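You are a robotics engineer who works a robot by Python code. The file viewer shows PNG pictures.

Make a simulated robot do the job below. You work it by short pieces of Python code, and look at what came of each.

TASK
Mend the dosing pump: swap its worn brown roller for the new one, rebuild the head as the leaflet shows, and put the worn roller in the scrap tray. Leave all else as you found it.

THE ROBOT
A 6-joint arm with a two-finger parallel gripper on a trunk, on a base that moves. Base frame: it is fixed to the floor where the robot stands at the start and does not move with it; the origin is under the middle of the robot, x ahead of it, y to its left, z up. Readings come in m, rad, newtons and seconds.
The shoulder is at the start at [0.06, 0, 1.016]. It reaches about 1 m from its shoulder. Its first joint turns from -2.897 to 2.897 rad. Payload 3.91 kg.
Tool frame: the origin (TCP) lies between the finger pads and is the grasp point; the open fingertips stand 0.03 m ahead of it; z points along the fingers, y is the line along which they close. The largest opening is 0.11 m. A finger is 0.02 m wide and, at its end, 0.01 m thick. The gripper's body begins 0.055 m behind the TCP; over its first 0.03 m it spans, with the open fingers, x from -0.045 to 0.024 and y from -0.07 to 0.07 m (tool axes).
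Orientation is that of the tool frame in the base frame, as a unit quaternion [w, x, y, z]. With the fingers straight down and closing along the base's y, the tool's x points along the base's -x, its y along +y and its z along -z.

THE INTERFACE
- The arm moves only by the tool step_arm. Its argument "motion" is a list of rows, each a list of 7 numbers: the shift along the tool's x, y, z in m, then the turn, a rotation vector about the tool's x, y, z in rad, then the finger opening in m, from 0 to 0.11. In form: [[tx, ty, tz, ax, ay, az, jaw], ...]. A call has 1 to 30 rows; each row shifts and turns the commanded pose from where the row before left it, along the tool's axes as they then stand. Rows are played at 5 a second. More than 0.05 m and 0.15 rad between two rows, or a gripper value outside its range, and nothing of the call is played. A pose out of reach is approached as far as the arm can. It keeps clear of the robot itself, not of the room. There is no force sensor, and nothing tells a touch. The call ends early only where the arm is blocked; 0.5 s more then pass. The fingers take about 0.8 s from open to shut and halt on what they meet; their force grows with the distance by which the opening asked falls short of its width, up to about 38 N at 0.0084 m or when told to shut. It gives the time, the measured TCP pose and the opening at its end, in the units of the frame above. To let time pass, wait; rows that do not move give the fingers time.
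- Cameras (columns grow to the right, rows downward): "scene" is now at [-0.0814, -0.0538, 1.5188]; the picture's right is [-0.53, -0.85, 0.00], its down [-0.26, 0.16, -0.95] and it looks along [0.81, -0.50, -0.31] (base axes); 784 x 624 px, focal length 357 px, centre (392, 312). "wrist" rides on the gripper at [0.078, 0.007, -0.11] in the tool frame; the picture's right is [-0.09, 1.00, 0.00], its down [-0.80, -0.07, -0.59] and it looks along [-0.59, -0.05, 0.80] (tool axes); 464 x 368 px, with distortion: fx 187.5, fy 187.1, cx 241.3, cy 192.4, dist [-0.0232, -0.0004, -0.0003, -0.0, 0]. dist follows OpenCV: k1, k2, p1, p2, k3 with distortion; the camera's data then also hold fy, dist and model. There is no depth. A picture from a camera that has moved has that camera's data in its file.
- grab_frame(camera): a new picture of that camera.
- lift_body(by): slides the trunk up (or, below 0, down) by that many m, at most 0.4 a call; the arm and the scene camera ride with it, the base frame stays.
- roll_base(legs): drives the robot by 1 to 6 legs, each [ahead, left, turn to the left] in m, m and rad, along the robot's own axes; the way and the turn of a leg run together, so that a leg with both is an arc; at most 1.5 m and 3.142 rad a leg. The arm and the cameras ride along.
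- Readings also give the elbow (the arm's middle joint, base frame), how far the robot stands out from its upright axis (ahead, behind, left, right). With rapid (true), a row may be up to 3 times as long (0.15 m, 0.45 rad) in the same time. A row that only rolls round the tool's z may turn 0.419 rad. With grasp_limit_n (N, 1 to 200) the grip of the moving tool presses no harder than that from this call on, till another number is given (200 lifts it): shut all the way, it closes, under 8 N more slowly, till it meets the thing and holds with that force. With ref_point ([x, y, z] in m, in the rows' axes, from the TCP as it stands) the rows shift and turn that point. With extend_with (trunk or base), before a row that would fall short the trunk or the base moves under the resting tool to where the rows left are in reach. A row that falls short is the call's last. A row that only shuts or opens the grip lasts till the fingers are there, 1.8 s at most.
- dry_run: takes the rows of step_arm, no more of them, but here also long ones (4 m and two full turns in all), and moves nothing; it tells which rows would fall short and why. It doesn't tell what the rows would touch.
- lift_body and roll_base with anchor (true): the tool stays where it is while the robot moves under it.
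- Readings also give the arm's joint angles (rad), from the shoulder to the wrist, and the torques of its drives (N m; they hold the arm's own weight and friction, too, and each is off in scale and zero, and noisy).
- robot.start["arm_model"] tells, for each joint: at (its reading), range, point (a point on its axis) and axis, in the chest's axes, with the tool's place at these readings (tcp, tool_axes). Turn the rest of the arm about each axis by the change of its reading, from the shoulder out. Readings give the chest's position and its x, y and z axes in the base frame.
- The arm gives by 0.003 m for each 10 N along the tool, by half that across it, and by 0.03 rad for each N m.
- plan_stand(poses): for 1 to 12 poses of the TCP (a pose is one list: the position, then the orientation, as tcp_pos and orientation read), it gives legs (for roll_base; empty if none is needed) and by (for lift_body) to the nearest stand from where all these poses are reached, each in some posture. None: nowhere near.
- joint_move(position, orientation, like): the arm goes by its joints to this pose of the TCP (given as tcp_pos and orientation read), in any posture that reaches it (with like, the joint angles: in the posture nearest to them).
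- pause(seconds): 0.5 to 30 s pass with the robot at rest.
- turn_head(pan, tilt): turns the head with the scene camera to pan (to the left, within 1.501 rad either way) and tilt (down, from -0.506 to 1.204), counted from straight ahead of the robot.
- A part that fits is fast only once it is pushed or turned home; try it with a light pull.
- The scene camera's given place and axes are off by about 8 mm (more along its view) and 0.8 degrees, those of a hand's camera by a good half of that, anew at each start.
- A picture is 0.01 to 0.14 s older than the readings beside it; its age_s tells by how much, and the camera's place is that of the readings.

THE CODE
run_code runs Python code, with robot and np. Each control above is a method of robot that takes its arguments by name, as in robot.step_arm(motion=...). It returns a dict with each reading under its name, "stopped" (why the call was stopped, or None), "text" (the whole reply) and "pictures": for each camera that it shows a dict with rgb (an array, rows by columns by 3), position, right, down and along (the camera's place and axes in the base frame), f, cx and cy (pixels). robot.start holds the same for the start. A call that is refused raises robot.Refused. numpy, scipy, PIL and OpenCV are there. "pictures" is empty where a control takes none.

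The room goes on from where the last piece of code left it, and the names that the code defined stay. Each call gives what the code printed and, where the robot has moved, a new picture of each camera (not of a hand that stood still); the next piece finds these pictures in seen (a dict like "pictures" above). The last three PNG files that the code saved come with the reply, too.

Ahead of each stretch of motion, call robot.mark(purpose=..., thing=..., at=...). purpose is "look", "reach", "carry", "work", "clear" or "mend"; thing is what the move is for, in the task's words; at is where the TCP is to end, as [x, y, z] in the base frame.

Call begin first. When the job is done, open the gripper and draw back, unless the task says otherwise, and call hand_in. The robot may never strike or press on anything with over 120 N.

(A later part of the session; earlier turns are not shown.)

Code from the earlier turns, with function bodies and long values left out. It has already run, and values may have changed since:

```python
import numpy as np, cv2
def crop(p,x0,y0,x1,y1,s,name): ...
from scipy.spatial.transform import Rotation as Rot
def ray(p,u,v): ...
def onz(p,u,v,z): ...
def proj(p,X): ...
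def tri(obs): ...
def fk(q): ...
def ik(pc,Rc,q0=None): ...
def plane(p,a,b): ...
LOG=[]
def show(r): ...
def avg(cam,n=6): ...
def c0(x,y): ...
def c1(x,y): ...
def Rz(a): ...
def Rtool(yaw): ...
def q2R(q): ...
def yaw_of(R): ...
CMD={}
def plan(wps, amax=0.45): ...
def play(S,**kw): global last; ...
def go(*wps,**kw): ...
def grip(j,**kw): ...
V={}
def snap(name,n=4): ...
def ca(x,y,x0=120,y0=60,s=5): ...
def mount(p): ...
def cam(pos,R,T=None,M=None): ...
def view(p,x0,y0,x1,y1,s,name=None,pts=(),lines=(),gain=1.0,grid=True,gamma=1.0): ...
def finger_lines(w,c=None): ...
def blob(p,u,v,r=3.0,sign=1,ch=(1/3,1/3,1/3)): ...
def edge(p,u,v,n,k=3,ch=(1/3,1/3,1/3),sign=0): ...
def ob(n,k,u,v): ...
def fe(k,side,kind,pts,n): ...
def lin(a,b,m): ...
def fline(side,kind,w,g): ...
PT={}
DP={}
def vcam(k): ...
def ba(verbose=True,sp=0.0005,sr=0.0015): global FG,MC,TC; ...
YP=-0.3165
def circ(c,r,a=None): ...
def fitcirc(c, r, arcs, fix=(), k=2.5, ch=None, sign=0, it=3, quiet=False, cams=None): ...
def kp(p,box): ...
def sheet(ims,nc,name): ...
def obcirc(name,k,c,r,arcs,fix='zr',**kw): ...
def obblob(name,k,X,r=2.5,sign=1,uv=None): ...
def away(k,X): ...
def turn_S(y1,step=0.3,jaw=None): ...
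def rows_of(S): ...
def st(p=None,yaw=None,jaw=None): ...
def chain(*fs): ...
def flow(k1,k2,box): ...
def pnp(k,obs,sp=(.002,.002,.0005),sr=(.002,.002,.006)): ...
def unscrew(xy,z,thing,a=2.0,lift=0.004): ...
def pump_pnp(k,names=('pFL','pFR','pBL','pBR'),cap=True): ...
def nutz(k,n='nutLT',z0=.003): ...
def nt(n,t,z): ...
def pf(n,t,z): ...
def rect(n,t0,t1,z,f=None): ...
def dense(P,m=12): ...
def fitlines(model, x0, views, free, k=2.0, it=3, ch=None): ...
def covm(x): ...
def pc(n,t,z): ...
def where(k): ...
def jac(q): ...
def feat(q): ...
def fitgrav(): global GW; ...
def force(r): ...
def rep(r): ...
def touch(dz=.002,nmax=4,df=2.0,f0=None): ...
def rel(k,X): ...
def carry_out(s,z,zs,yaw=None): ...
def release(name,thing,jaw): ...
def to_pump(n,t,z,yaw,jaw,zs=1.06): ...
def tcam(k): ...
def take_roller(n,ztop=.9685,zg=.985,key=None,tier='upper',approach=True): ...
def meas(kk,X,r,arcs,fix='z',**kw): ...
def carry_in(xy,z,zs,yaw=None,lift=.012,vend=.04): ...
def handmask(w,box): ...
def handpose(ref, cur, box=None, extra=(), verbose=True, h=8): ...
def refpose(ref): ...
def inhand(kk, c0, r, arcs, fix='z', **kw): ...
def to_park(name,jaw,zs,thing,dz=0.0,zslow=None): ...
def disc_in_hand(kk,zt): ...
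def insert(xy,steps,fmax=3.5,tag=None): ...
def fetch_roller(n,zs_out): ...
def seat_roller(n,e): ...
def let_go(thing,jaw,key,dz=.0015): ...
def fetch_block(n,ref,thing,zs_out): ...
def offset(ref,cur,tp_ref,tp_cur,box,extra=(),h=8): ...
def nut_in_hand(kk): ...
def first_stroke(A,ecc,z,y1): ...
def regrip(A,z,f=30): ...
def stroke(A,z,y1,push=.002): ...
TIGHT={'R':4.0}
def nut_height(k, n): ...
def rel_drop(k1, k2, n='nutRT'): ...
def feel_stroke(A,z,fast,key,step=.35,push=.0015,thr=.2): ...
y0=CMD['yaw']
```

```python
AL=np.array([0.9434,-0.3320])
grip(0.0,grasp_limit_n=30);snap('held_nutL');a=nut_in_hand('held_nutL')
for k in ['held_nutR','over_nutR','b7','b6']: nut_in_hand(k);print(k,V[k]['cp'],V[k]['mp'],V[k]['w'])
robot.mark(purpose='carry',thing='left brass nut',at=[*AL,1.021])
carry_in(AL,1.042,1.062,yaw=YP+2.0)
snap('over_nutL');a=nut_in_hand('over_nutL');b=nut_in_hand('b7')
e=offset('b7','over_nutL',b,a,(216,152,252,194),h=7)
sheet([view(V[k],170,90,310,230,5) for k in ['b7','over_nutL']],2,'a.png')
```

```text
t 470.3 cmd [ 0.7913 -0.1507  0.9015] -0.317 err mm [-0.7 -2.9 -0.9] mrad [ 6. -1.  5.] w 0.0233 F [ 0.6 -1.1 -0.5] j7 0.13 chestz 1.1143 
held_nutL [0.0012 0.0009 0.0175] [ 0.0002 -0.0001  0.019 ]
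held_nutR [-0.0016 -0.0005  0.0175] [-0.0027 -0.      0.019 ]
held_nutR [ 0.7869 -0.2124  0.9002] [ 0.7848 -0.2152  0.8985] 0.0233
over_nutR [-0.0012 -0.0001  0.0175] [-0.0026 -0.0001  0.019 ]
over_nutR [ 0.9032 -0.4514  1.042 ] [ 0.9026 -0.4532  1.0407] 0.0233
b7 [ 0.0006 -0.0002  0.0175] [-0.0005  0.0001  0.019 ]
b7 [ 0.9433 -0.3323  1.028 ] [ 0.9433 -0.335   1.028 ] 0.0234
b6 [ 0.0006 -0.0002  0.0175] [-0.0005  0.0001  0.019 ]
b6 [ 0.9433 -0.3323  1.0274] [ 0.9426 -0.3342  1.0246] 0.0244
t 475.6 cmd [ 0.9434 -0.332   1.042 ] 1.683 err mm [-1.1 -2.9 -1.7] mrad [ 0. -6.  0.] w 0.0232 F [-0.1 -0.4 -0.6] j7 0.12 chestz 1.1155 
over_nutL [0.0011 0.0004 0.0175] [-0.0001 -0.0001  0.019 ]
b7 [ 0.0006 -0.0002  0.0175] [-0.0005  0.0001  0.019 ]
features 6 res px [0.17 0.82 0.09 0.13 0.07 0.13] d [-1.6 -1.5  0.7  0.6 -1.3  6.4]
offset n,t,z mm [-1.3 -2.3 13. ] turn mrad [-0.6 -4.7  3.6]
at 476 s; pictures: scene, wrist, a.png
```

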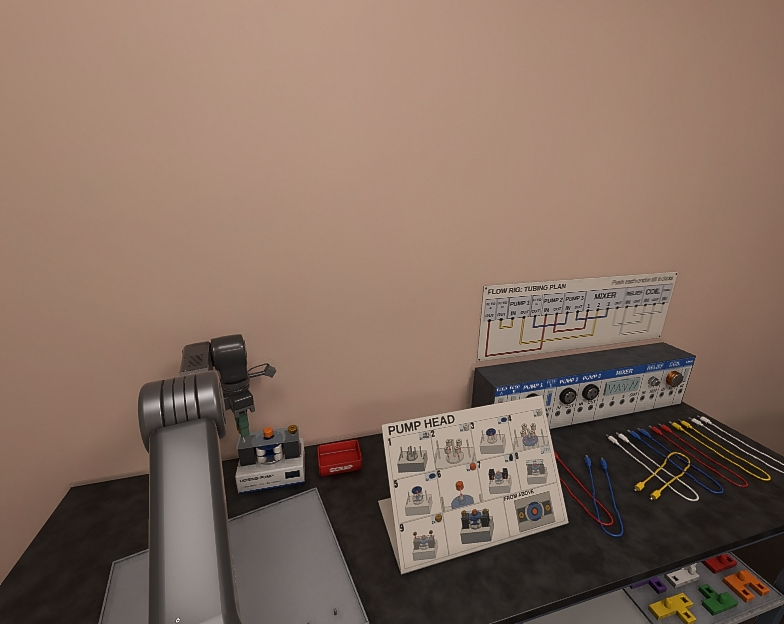

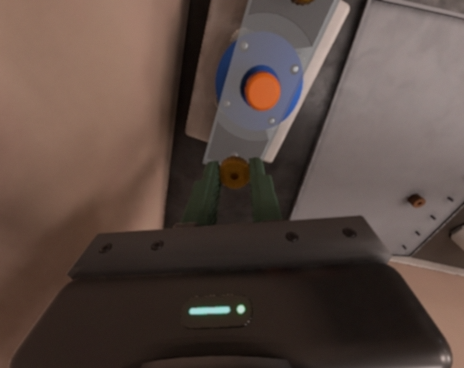

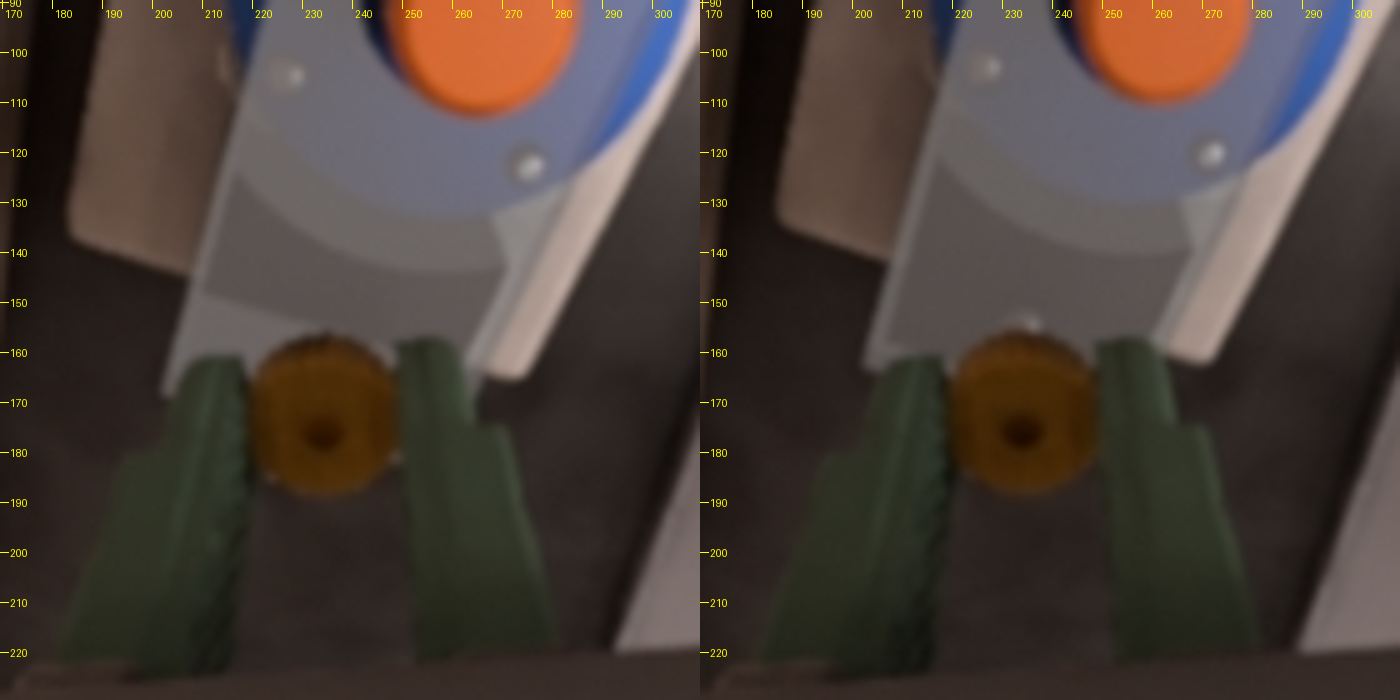

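```python
print([k for k in V.keys()][:40])
ks=[k for k in ['b4','b5','b6','b7','over_nutL'] if k in V]
for k in ks: print(k,V[k]['cp'],V[k]['mp'],np.round(Rot.from_matrix(V[k]['mR']@V[k]['cR'].T).as_rotvec()*1e3))
sheet([view(V[k],170,110,300,200,5,gain=1.8) for k in ks],2,'a.png')
for ref in ks[:-1]:
    b=nut_in_hand(ref);e=offset(ref,'over_nutL',b,a,(216,152,252,194),h=7,extra=[PT['capT'],PT['matBR']])
sc=avg('scene')
view(sc,225,395,325,500,10,name='b.png',gain=1.3)
```

```text
['lift', 'a1', 'a2', 'w0', 'w1', 'a3', 'a4', 'a5', 'a6', 'a7', 'a8', 'a9', 't0', 't1', 't2', 'u', 'S3', 'S4', 'S5', 'b0', 'S6', 'b1', 'b2', 'b3', 'b4', 'b5', 'b6', 'b7', 'c0', 'c1', 'park_nutL', 'd0', 'd1', 'd2', 'd3', 'd4', 'c2', 'park_nutR', 'e0', 'e1']
b4 [ 0.9433 -0.3323  1.026 ] [ 0.9428 -0.3331  1.0237] [2. 1. 1.]
b5 [ 0.9433 -0.3323  1.0278] [ 0.9441 -0.3335  1.0245] [-1.  2.  4.]
b6 [ 0.9433 -0.3323  1.0274] [ 0.9426 -0.3342  1.0246] [ 6. -5.  3.]
b7 [ 0.9433 -0.3323  1.028 ] [ 0.9433 -0.335   1.028 ] [ 3. -3.  3.]
over_nutL [ 0.9434 -0.332   1.042 ] [ 0.9423 -0.3349  1.0403] [ 0. -6.  0.]
b4 [0.0008 0.0004 0.0175] [-0.0001  0.0002  0.019 ]
features 1 res px [0.01] d [ 0.8  0.1 -0.1  0.1 -0.7 -0.2]
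offset n,t,z mm [ 1.4  0.3 16.5] turn mrad [  0.3  -8.1 399.5]
b5 [0.0013 0.0004 0.0175] [0.0005 0.0003 0.019 ]
features 1 res px [0.01] d [ 1.  -0.3 -0.3 -0.3 -0.9 -0.1]
offset n,t,z mm [ 1.7  0.6 15.5] turn mrad [  2.6  -7.3 396.9]
b6 [ 0.0006 -0.0002  0.0175] [-0.0005  0.0001  0.019 ]
features 7 res px [0.43 1.23 0.28 0.12 0.08 0.31 0.34] d [-0.8 -2.3  0.6  6.8  3.7 -0.5]
offset n,t,z mm [-0.4 -2.8 16.3] turn mrad [ 0.1  3.6 -3.3]
b7 [ 0.0006 -0.0002  0.0175] [-0.0005  0.0001  0.019 ]
features 6 res px [0.17 0.82 0.09 0.13 0.07 0.13] d [-1.6 -1.5  0.7  0.6 -1.3  6.4]
offset n,t,z mm [-1.3 -2.3 13. ] turn mrad [-0.6 -4.7  3.6]
at 476 s; pictures: a.png, b.png
```

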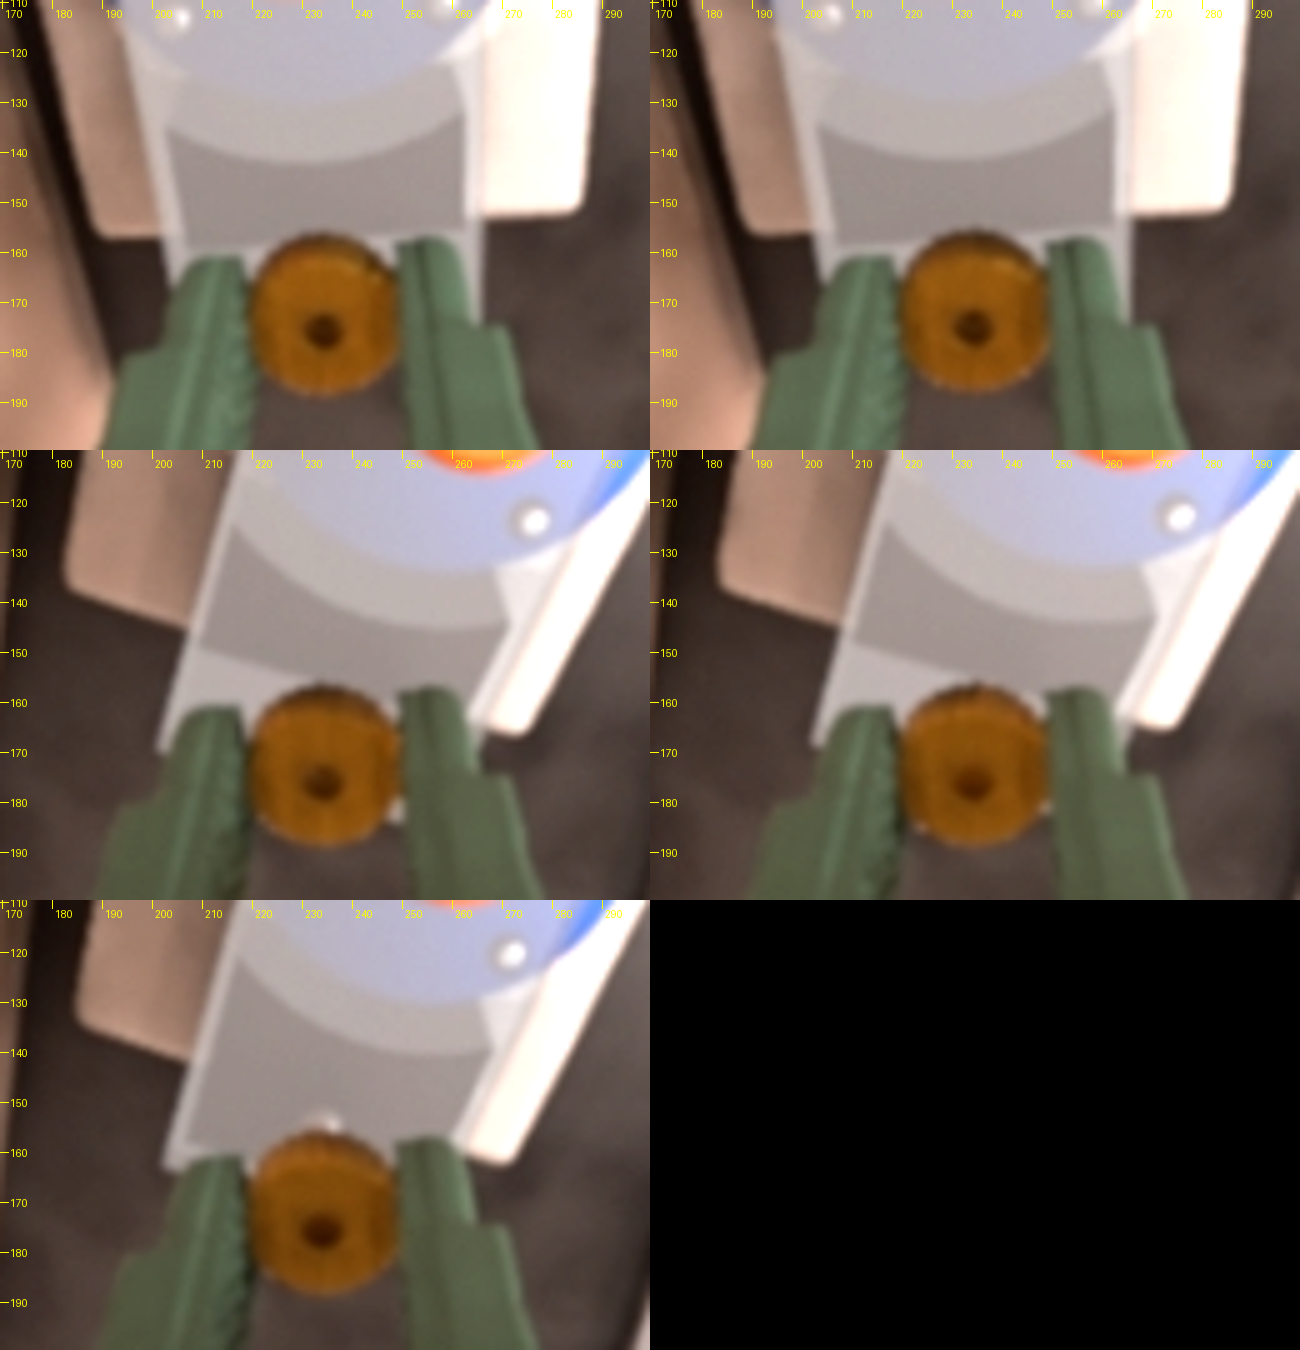

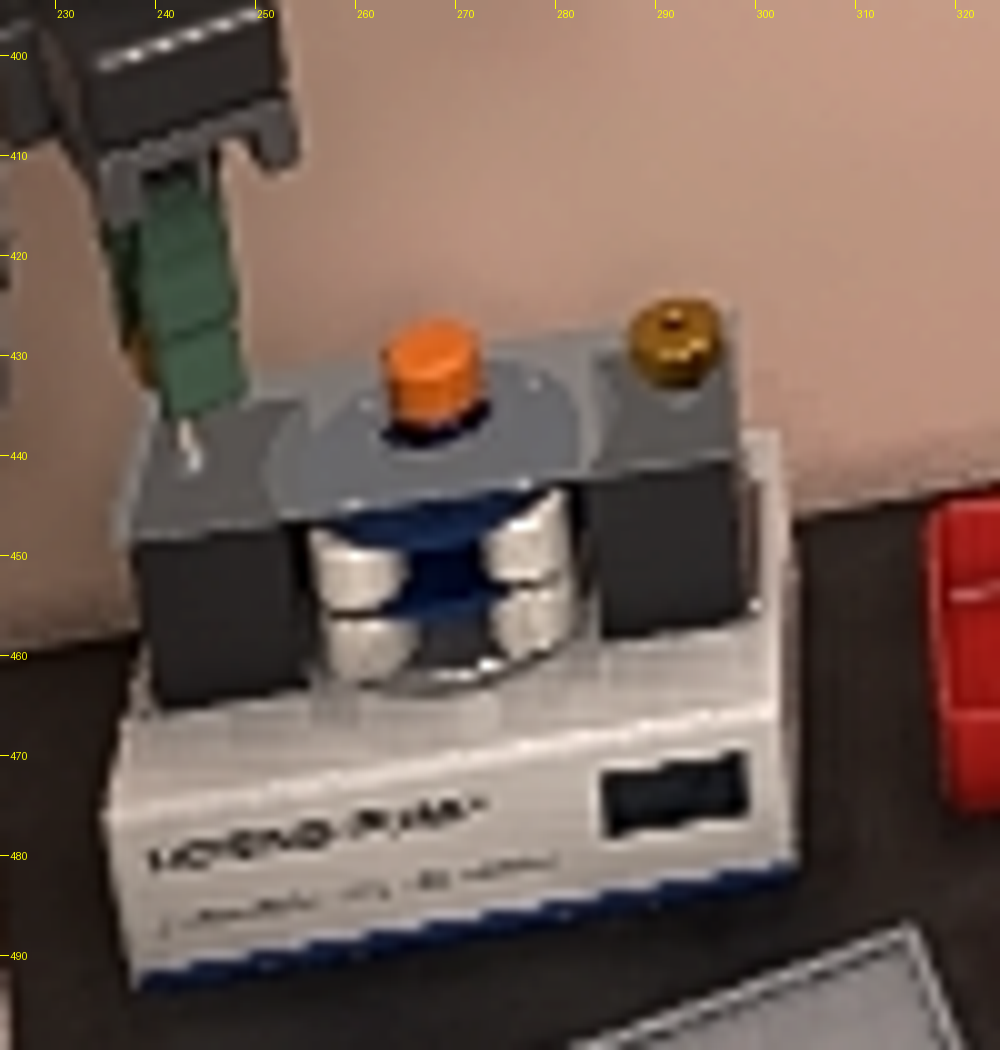

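```python
def blk_lines(k,sgn=1):
    c=vcam(k);sh=np.array([-.0009,-.0025,0])
    L=[]
    for t,z,n in [(.0625,.978,.025),(.077,.978,.025)]:
        L.append([tuple(proj(c,pc(nn,sgn*t,z)+sh)) for nn in(-n,n)])
    return L
ims=[view(V[k],170,110,300,200,5,gain=1.8,lines=blk_lines(k,s)) for k,s in [('b7',1),('over_nutL',1),('d1',-1),('tR4',-1),('d4',-1),('over_nutR',-1)]]
sheet(ims,2,'a.png')
for k in ['d0','d1','d2','d3','d4','c0','c1','c2','e0','e1','over_nutR','done_cover']: print(k,V[k]['cp'],np.round(np.arctan2(V[k]['cR'][1,0],V[k]['cR'][0,0]),2))
sheet([view(V[k],0,0,464,368,1.5,gain=1.5,grid=False) for k in ['e0','e1','over_cover','done_cover']],2,'b.png')
```

```text
d0 [ 0.9035 -0.4521  1.042 ] 0.83
d1 [ 0.9032 -0.4523  1.02  ] 0.83
d2 [ 0.9032 -0.4523  1.022 ] -1.46
d3 [ 0.9032 -0.4523  1.0249] -1.46
d4 [ 0.9032 -0.4514  1.0266] -1.46
c0 [ 0.7913 -0.1507  0.914 ] 2.83
c1 [ 0.7913 -0.1507  0.9   ] 2.83
c2 [ 0.7869 -0.2124  0.899 ] -1.89
e0 [ 0.9232 -0.3921  1.04  ] -1.89
e1 [ 0.9238 -0.3911  1.0087] -1.89
over_nutR [ 0.9032 -0.4514  1.042 ] -1.46
done_cover [ 0.9242 -0.3917  1.01  ] -1.89
at 476 s; pictures: a.png, b.png
```

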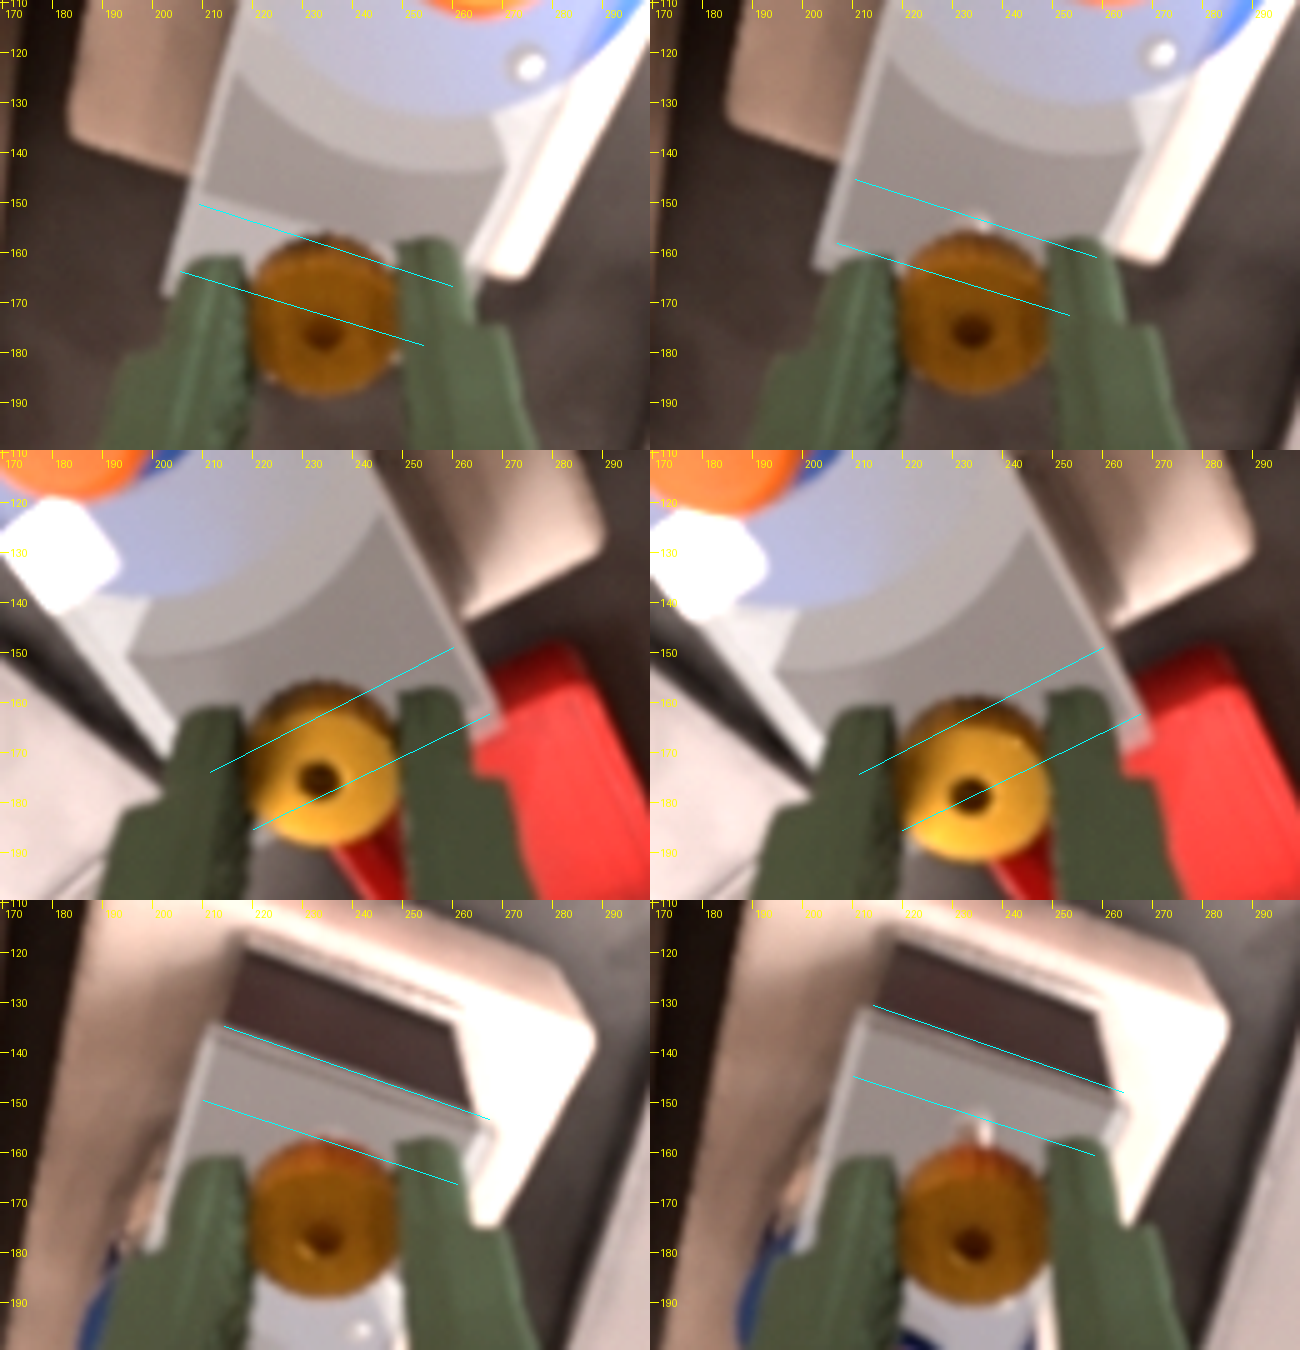

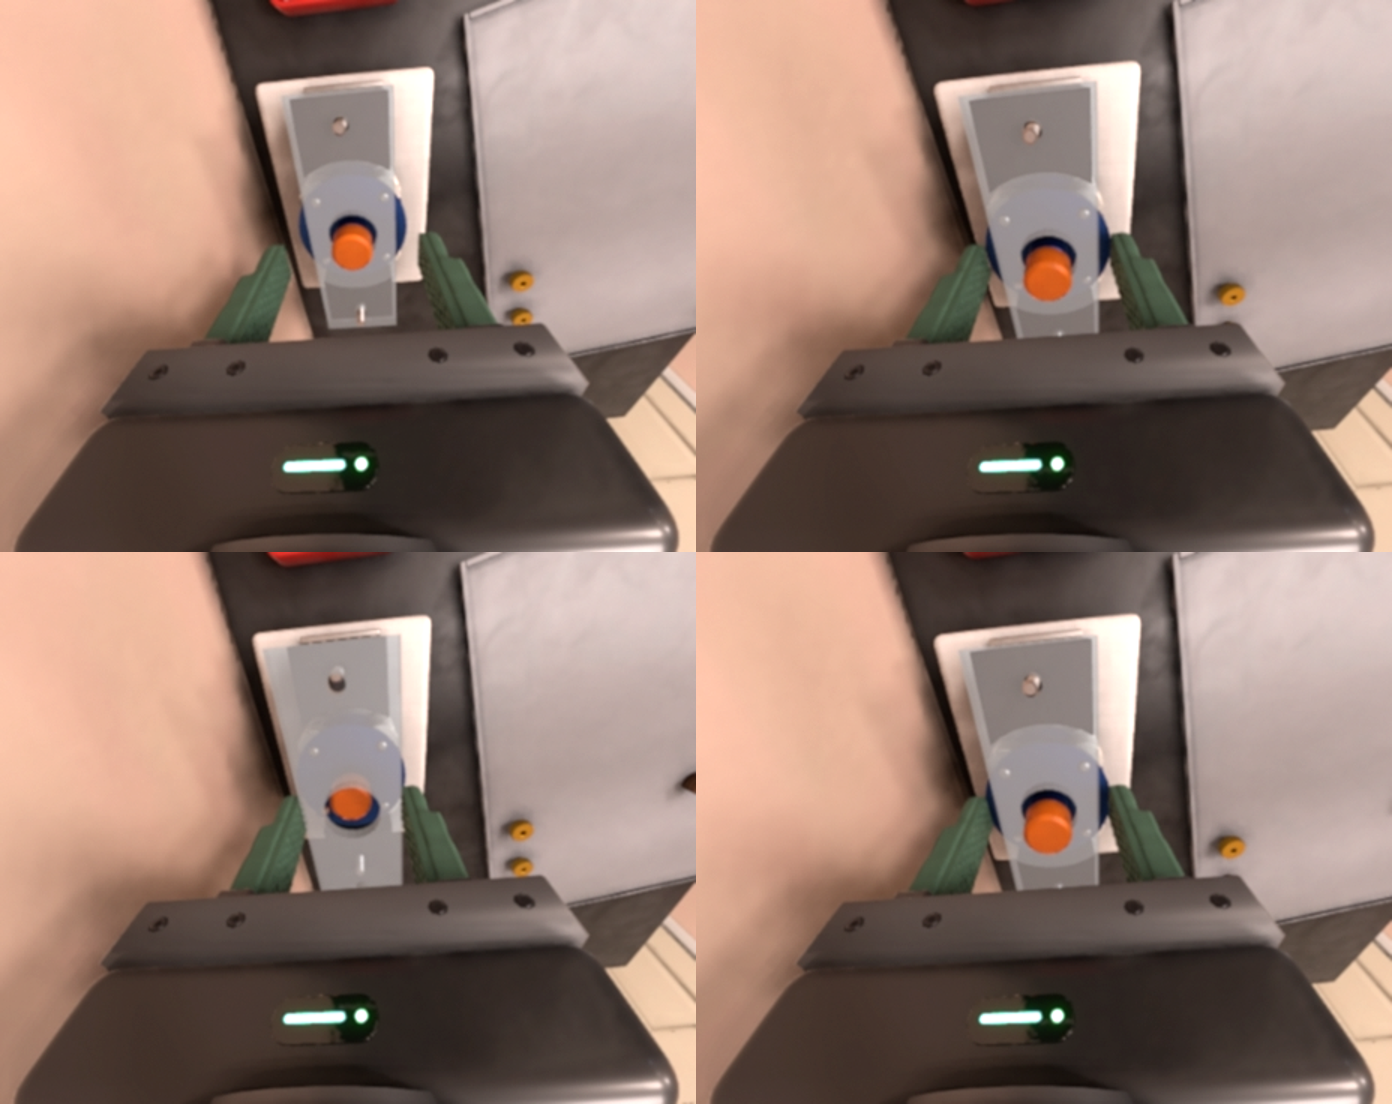

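```python
snap('over_nutL',10)
ims=[]
for k,aa in [('over_nutR',nut_in_hand('over_nutR')),('over_nutL',nut_in_hand('over_nutL'))]:
    c=tcam(k);p,R=refpose(k);ax=p+R@aa
    L=[[tuple(proj(c,[ax[0]+r*np.cos(u),ax[1]+r*np.sin(u),z])) for u in np.linspace(0,6.29,30)] for z,r in[(.9845,.004)]]
    ims.append(view(V[k],220,140,250,170,20,gain=2,lines=L));ims.append(view(V[k],220,140,250,170,20,gain=2))
sheet(ims,2,'a.png')
for k in ['in_nutR_0','in_nutR_1','tR0']: print(k,V[k]['cp'],V[k]['mp']);nut_in_hand(k)
for k in ['over_nutL','b6','b7','over_nutR','in_nutR_1','d4']:
    DP.pop(k,None);print(k,pump_pnp(k))
```

```text
over_nutR [-0.0012 -0.0001  0.0175] [-0.0026 -0.0001  0.019 ]
over_nutL [0.0011 0.0001 0.0175] [-0.0001  0.      0.019 ]
in_nutR_0 [ 0.9037 -0.4512  1.028 ] [ 0.9021 -0.4527  1.0257]
in_nutR_0 [-0.0013 -0.0001  0.0175] [-0.0029 -0.      0.019 ]
in_nutR_1 [ 0.9037 -0.4512  1.0195] [ 0.9021 -0.4525  1.0223]
in_nutR_1 [-0.0013 -0.      0.0175] [-0.0026  0.      0.019 ]
tR0 [ 0.9043 -0.4497  1.02  ] [ 0.9026 -0.4522  1.0199]
tR0 [-0.0021  0.      0.0175] [-0.0027 -0.0005  0.019 ]
over_nutL (array([-0.001 , -0.0014,  0.0009, -0.0009,  0.0002,  0.007 ]), np.float64(0.3437911501139301), 5)
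b6 (array([-0.0001, -0.0008,  0.0011, -0.0009,  0.0003,  0.0048]), np.float64(0.3444511783787639), 5)
b7 (array([-0.0006, -0.0003,  0.001 , -0.001 ,  0.0005,  0.0004]), np.float64(0.347684058481679), 5)
over_nutR (array([-0.0027, -0.0029, -0.0002, -0.0003,  0.0002,  0.0009]), np.float64(0.08553924198797676), 1)
in_nutR_1 (array([ 0.0004, -0.0012,  0.    , -0.0002, -0.0005,  0.003 ]), np.float64(0.2411386850607885), 2)
d4 (array([-0.0005,  0.0034,  0.0017, -0.0005, -0.0033,  0.0297]), np.float64(2.3791705097602915), 2)
at 476 s; pictures: a.png
```

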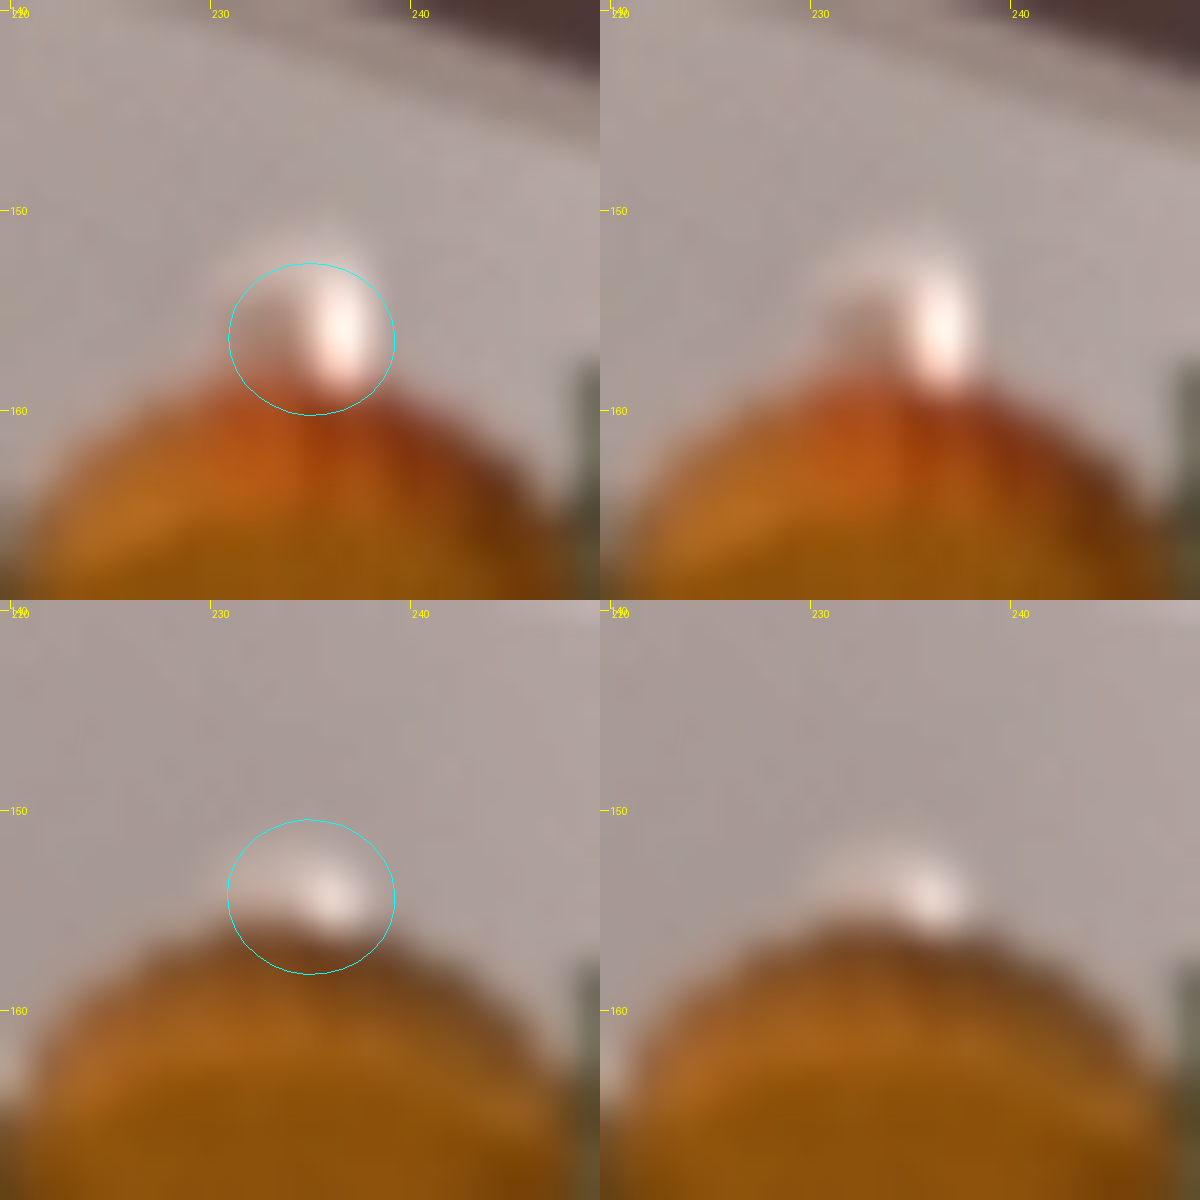

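```python
xyL=np.array([0.9445,-0.3305])
go(dict(p=[*xyL,1.036],v=.03))
ok=insert(xyL,[(1.030,.018),(1.0215,.015)],tag='in_nutL')
print(ok)
for k in ['in_nutL_0','in_nutL_1']:
    if k in V:
        nut_in_hand(k);DP.pop(k,None);d,e,m=pump_pnp(k);print(V[k]['mp']+d[:3],e,m);nutz(k)
for k in ['b6','b7']: nutz(k)
sheet([view(V[k],170,90,310,230,5,gain=1.5) for k in ['b6','in_nutL_1'] if k in V],2,'a.png')
```

```text
t 476.3 cmd [ 0.9445 -0.3305  1.036 ] 1.683 err mm [-2.1 -4.2 -1.7] mrad [-1. -4. -2.] w 0.0232 F [-0.2 -0.1 -0.6] j7 0.12 chestz 1.1155 
t 477.2 cmd [ 0.9445 -0.3305  1.03  ] 1.683 err mm [-1.3 -3.4 -1.7] mrad [ 2. -4.  0.] w 0.0232 F [-0.   2.4 -0.3] j7 0.13 chestz 1.1154 
t 478.2 cmd [ 0.9445 -0.3305  1.0215] 1.683 err mm [-2.3 -1.   2.4] mrad [ 2. -4.  0.] w 0.0232 F [-1.1  4.   5.7] j7 0.02 chestz 1.1164 
True
in_nutL_0 [0.001  0.     0.0175] [-0.0003 -0.0001  0.019 ]
[ 0.9428 -0.3346  1.0296] 0.35822271426295915 5
in_nutL_0 5 [-0.4 -0.7  1.2 -1.3  0.5  6.4] 0.36 tcp z 1.0295 nut z 1.0105
in_nutL_1 [0.0012 0.0004 0.0175] [-0.    -0.     0.019]
[ 0.9425 -0.334   1.0251] 0.3705436237318746 5
in_nutL_1 5 [ 0.3 -2.5  1.2 -1.   0.2  7.9] 0.36 tcp z 1.0251 nut z 1.0067
b6 5 [-0.1 -0.8  1.1 -0.8  0.4  4.8] 0.35 tcp z 1.0257 nut z 1.007
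b7 5 [-0.6 -0.3  1.  -1.   0.5  0.4] 0.35 tcp z 1.029 nut z 1.0097
at 478 s; pictures: scene, wrist, a.png
```

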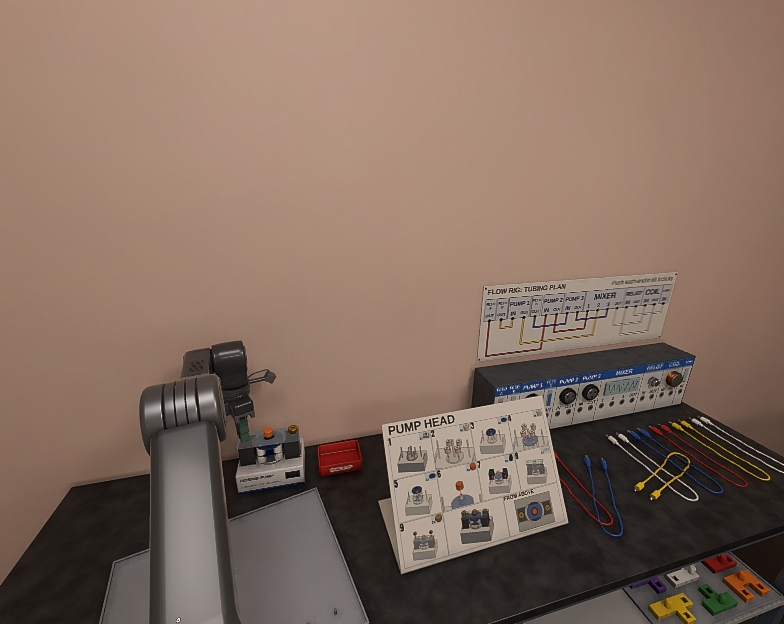

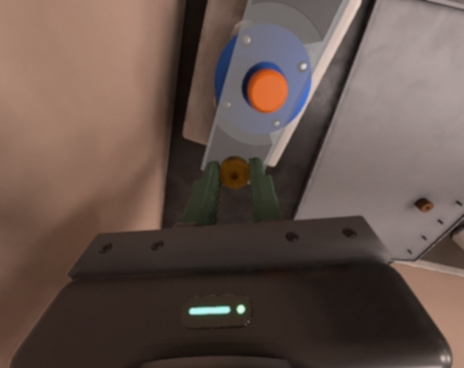

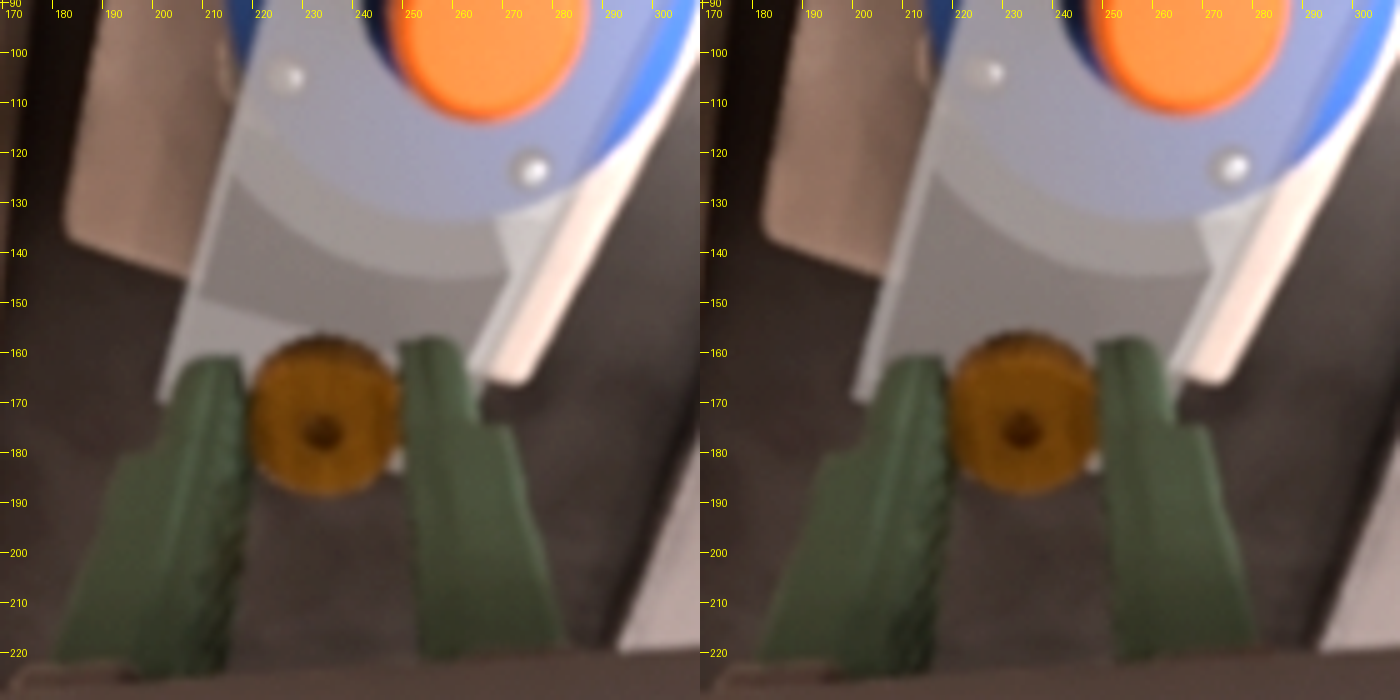

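```python
AL=np.array([0.9445,-0.3302])
robot.mark(purpose='work',thing='left brass nut',at=[*AL,1.019])
r=first_stroke(AL,-.0005,1.022,YP-2.0);TIGHT['L']=4.0
snap('tL1');nut_in_hand('tL1')
sheet([view(V[k],170,90,310,230,5,gain=1.5) for k in ['in_nutL_1','tL1']],2,'a.png')
```

```text
t 484.4 cmd [ 0.9442 -0.3306  1.022 ] -2.317 err mm [-1.4 -3.7  1.8] mrad [ 1. -2.  0.] w 0.0232 F [-1.4  0.8  4.3] j7 0.06 chestz 1.1162 
tL1 [0.0014 0.     0.0175] [-0.0001 -0.0004  0.019 ]
at 484 s; pictures: scene, wrist, a.png
```

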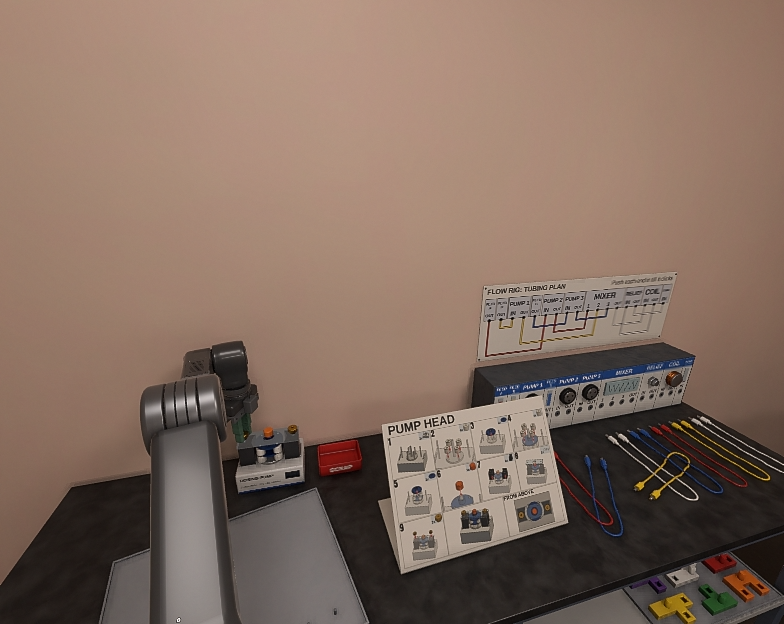

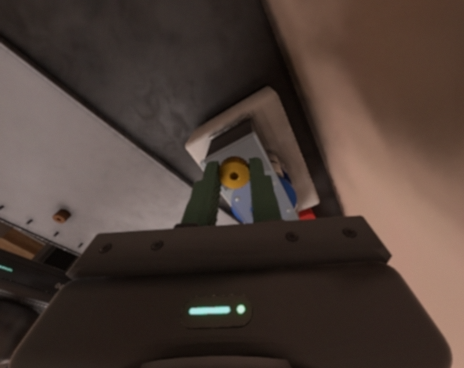

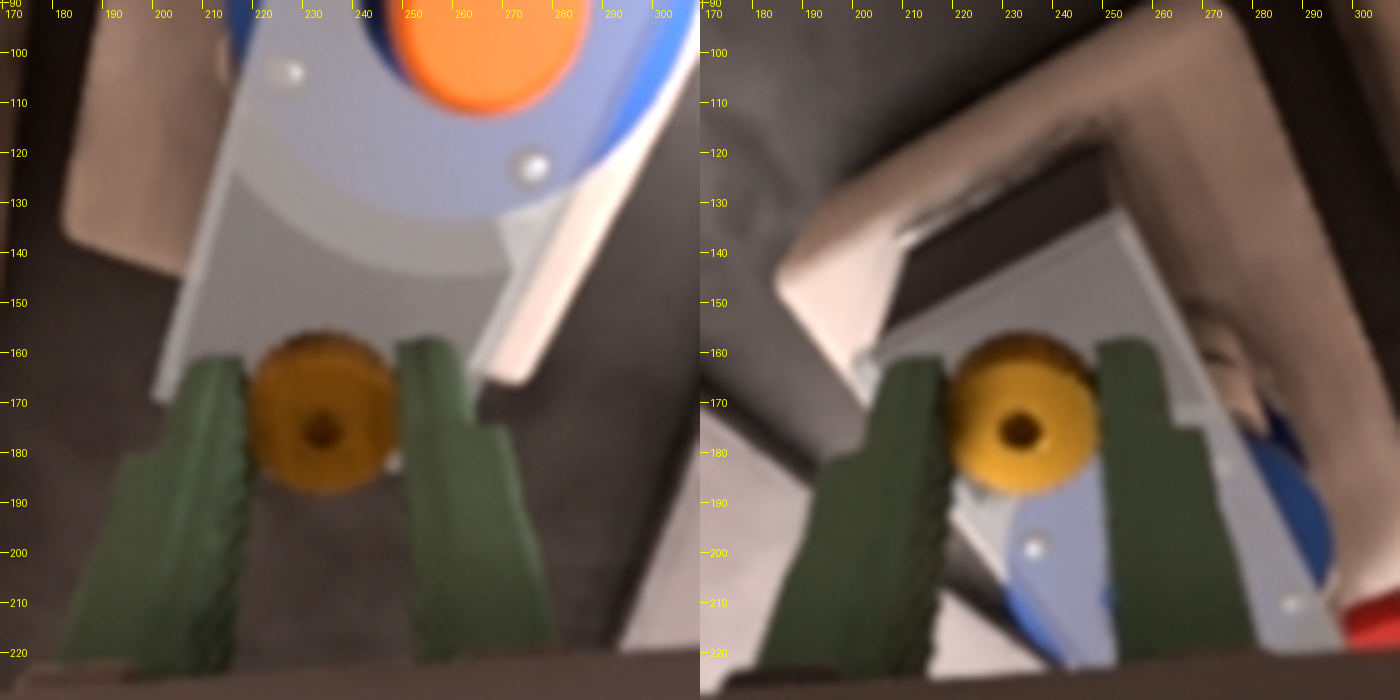

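```python
for i,z in enumerate([1.0225,1.0218]):
    regrip(AL,z)
    k='gL%d'%(i+2);snap(k);nut_height(k,'nutLT');DP.pop(k,None);nutz(k);nut_in_hand(k)
    r=stroke(AL,z,YP-2.0);TIGHT['L']+=4.0
    if r['joint torques'][6]>0.25: print('torque');break
print(TIGHT)
for k in ['in_nutL_1','b6','b5','b4','b3','b2','b1','b0']:
    try: print(round(np.arctan2(-V[k]['cR'][1,0],-V[k]['cR'][0,0])-YP,2),end=' ');nut_height(k,'nutLT')
    except Exception as ex: print(k,ex)
```

```text
t 488.3 cmd [ 0.9445 -0.3302  1.0225] 1.683 err mm [-0.5 -3.3  0.2] mrad [ 7. -1. -4.] w 0.0364 F [0.1 0.1 0.3] j7 0.12 chestz 1.1153 
t 489.5 cmd [ 0.9445 -0.3302  1.0225] 1.683 err mm [-0.9 -2.8  0.1] mrad [ 4. -4. -4.] w 0.0234 F [-0.7 -0.6 -0.5] j7 -0.06 chestz 1.1153 
gL2 nut top 1.0065 cap r 0.012
gL2 5 [-1.1 -1.8  0.3 -0.1  0.5 11.4] 0.35 tcp z 1.0229 nut z 1.0072
gL2 [-0.0015 -0.0002  0.0175] [-0.0024 -0.0002  0.019 ]
t 492.7 cmd [ 0.9445 -0.3302  1.0205] -2.317 err mm [-1.8 -3.9 -0.9] mrad [-1. -3. -6.] w 0.0233 F [-0.1 -0.3  1.5] j7 0.07 chestz 1.1153 
t 496.1 cmd [ 0.9445 -0.3302  1.0218] 1.683 err mm [-0.3 -3.  -2.3] mrad [ 3. -3.  3.] w 0.0364 F [-0.3 -0.1 -0.1] j7 0.18 chestz 1.1153 
t 497.1 cmd [ 0.9445 -0.3302  1.0218] 1.683 err mm [-0.8 -3.2 -2.9] mrad [ 4. -1.  0.] w 0.0238 F [-0.8 -0.3 -0.1] j7 0.09 chestz 1.1153 
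gL3 nut top 1.0036 cap r 0.0117
gL3 5 [-1.  -1.6  1.7 -1.6  0.7  8. ] 0.44 tcp z 1.0206 nut z 1.0052
gL3 [-0.0019 -0.0003  0.0175] [-0.0026 -0.0003  0.019 ]
t 500.5 cmd [ 0.9445 -0.3302  1.0198] -2.317 err mm [-2.2 -4.  -0.1] mrad [-3. -3. -4.] w 0.0235 F [-0.4 -0.9  1.6] j7 0.06 chestz 1.1153 
{'R': 21.5, 'L': 12.0}
2.0 in_nutL_1 nut top 1.0055 cap r 0.0118
2.0 b6 nut top 1.006 cap r 0.0118
1.6 b5 nut top 1.0051 cap r 0.0119
1.6 b4 nut top 1.0047 cap r 0.0118
1.6 b3 nut top 1.0045 cap r 0.012
1.6 b2 nut top 1.0046 cap r 0.012
-1.6 b1 nut top 1.0005 cap r 0.0133
-1.6 b0 nut top 1.0037 cap r 0.0117
at 500 s; pictures: scene, wrist
```

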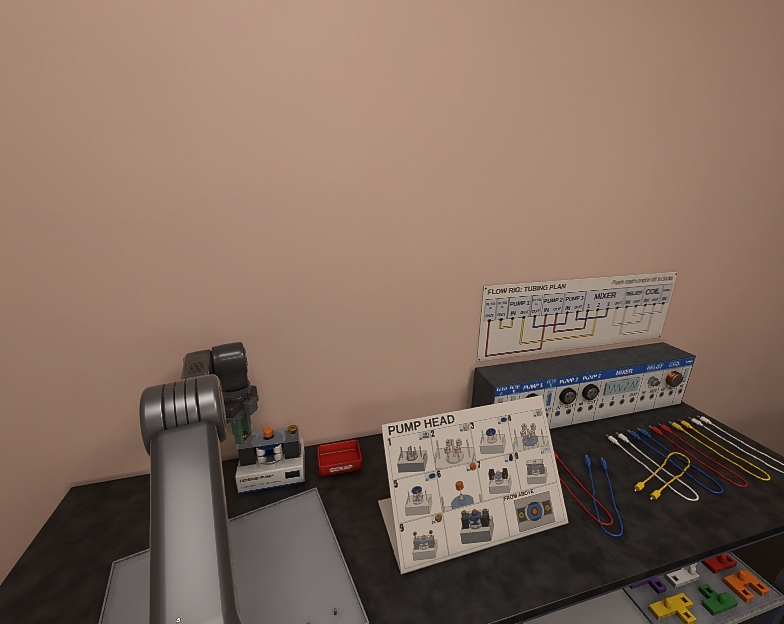

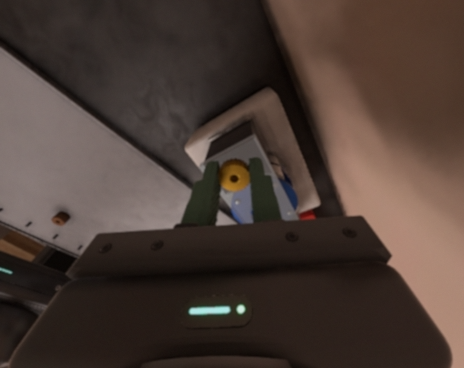

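```python
regrip(AL,1.0212)
snap('gL4');nut_height('gL4','nutLT');DP.pop('gL4',None);nutz('gL4')
r=stroke(AL,1.0212,YP-2.0);TIGHT['L']+=4.0
if r['joint torques'][6]<.25:
    regrip(AL,1.0206,f=30)
    snap('gL5');nut_height('gL5','nutLT');DP.pop('gL5',None);nutz('gL5')
for a_,b_ in [('gL2','gL3'),('gL3','gL4'),('gL4','gL5'),('gL2','gL5')]:
    if b_ in V: rel_drop(a_,b_,'nutLT')
print(TIGHT)
```

```text
t 503.9 cmd [ 0.9445 -0.3302  1.0212] 1.683 err mm [-2.1 -3.7 -1.2] mrad [ 4. -1.  3.] w 0.0365 F [0.4 0.4 0.1] j7 0.03 chestz 1.1153 
t 504.8 cmd [ 0.9445 -0.3302  1.0212] 1.683 err mm [-1.9 -3.6 -1.1] mrad [-1. -1.  3.] w 0.0238 F [-0.3 -0.2 -0.2] j7 0.1 chestz 1.1153 
gL4 nut top 1.0043 cap r 0.0119
gL4 5 [ 0.2 -1.1  0.8 -0.5  0.1  6.8] 0.37 tcp z 1.0209 nut z 1.0053
t 508.1 cmd [ 0.9445 -0.3302  1.0192] -2.317 err mm [-1.9 -3.8  0.1] mrad [-1. -3.  5.] w 0.0235 F [ 1.1 -1.9  2. ] j7 0.14 chestz 1.1153 
t 511.6 cmd [ 0.9445 -0.3302  1.0206] 1.683 err mm [-2.2 -3.6 -0.6] mrad [ 2. -4.  3.] w 0.0364 F [ 0.   0.2 -0.4] j7 0.05 chestz 1.1153 
t 512.5 cmd [ 0.9445 -0.3302  1.0206] 1.683 err mm [-1.9 -3.6 -0.8] mrad [ 3. -3.  0.] w 0.0239 F [-1.5 -0.4 -0.3] j7 0.04 chestz 1.1153 
gL5 nut top 1.0038 cap r 0.0118
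gL5 5 [ 0.1 -1.1  0.9 -0.5  0.5  7. ] 0.32 tcp z 1.0207 nut z 1.0048
gL2 gL3 nut [-0.07  0.29] cap [0.47 0.84] px per -1mm [ 0.03 -0.66] dmp [ 0.1 -0.4 -3.7]
gL3 gL4 nut [ 0.12 -0.07] cap [0.05 0.13] px per -1mm [ 0.03 -0.68] dmp [-1.1 -0.4  1.2]
gL4 gL5 nut [-0.04 -0.45] cap [-0.09 -0.21] px per -1mm [ 0.03 -0.67] dmp [ 0.   0.  -0.3]
gL2 gL5 nut [ 0.06 -0.21] cap [0.43 0.76] px per -1mm [ 0.03 -0.66] dmp [-1.  -0.8 -2.8]
{'R': 21.5, 'L': 16.0}
at 513 s; pictures: scene, wrist
```

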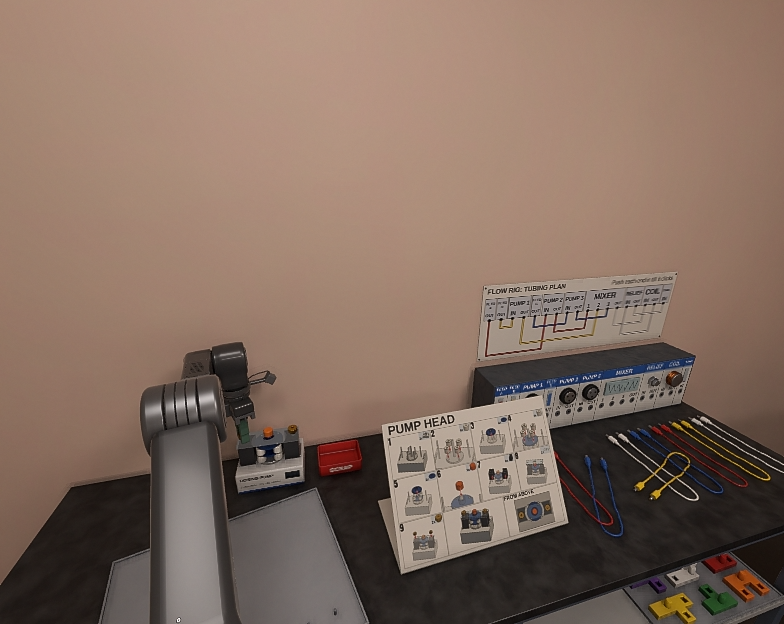

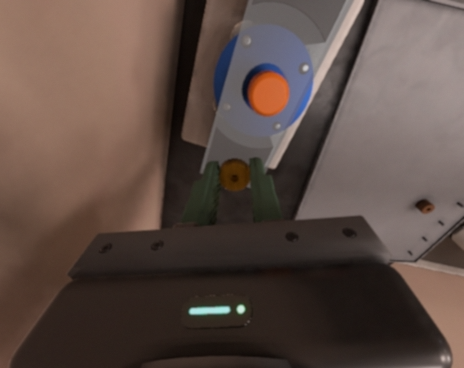

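```python
r=feel_stroke(AL,1.0206,2.8,'L',step=.4,thr=.36)
snap('tL5')
```

```text
t 514.9 cmd [ 0.9445 -0.3302  1.0191] -1.116 err mm [-1.8 -3.9  0.1] mrad [-4. -2. -1.] w 0.0234 F [-0.9 -0.6  2.3] j7 0.08 chestz 1.1153 
t 515.7 cmd [ 0.9445 -0.3302  1.0191] -1.516 err mm [-1.9 -3.9  0.1] mrad [-1. -1. -3.] w 0.0234 F [-1.2 -1.   1.9] j7 0.18 chestz 1.1153 
t 516.2 cmd [ 0.9445 -0.3302  1.0191] -1.916 err mm [-1.9 -2.8  0.1] mrad [-3.  0.  0.] w 0.0234 F [ 1.4 -2.1  2. ] j7 0.23 chestz 1.1153 
t 516.9 cmd [ 0.9445 -0.3302  1.0191] -2.316 err mm [-2.  -2.9  0.1] mrad [ 1. -2.  2.] w 0.0234 F [-1.  -1.2  2.6] j7 0.16 chestz 1.1153 
{'R': 21.5, 'L': 20.0}
at 517 s; pictures: scene, wrist
```

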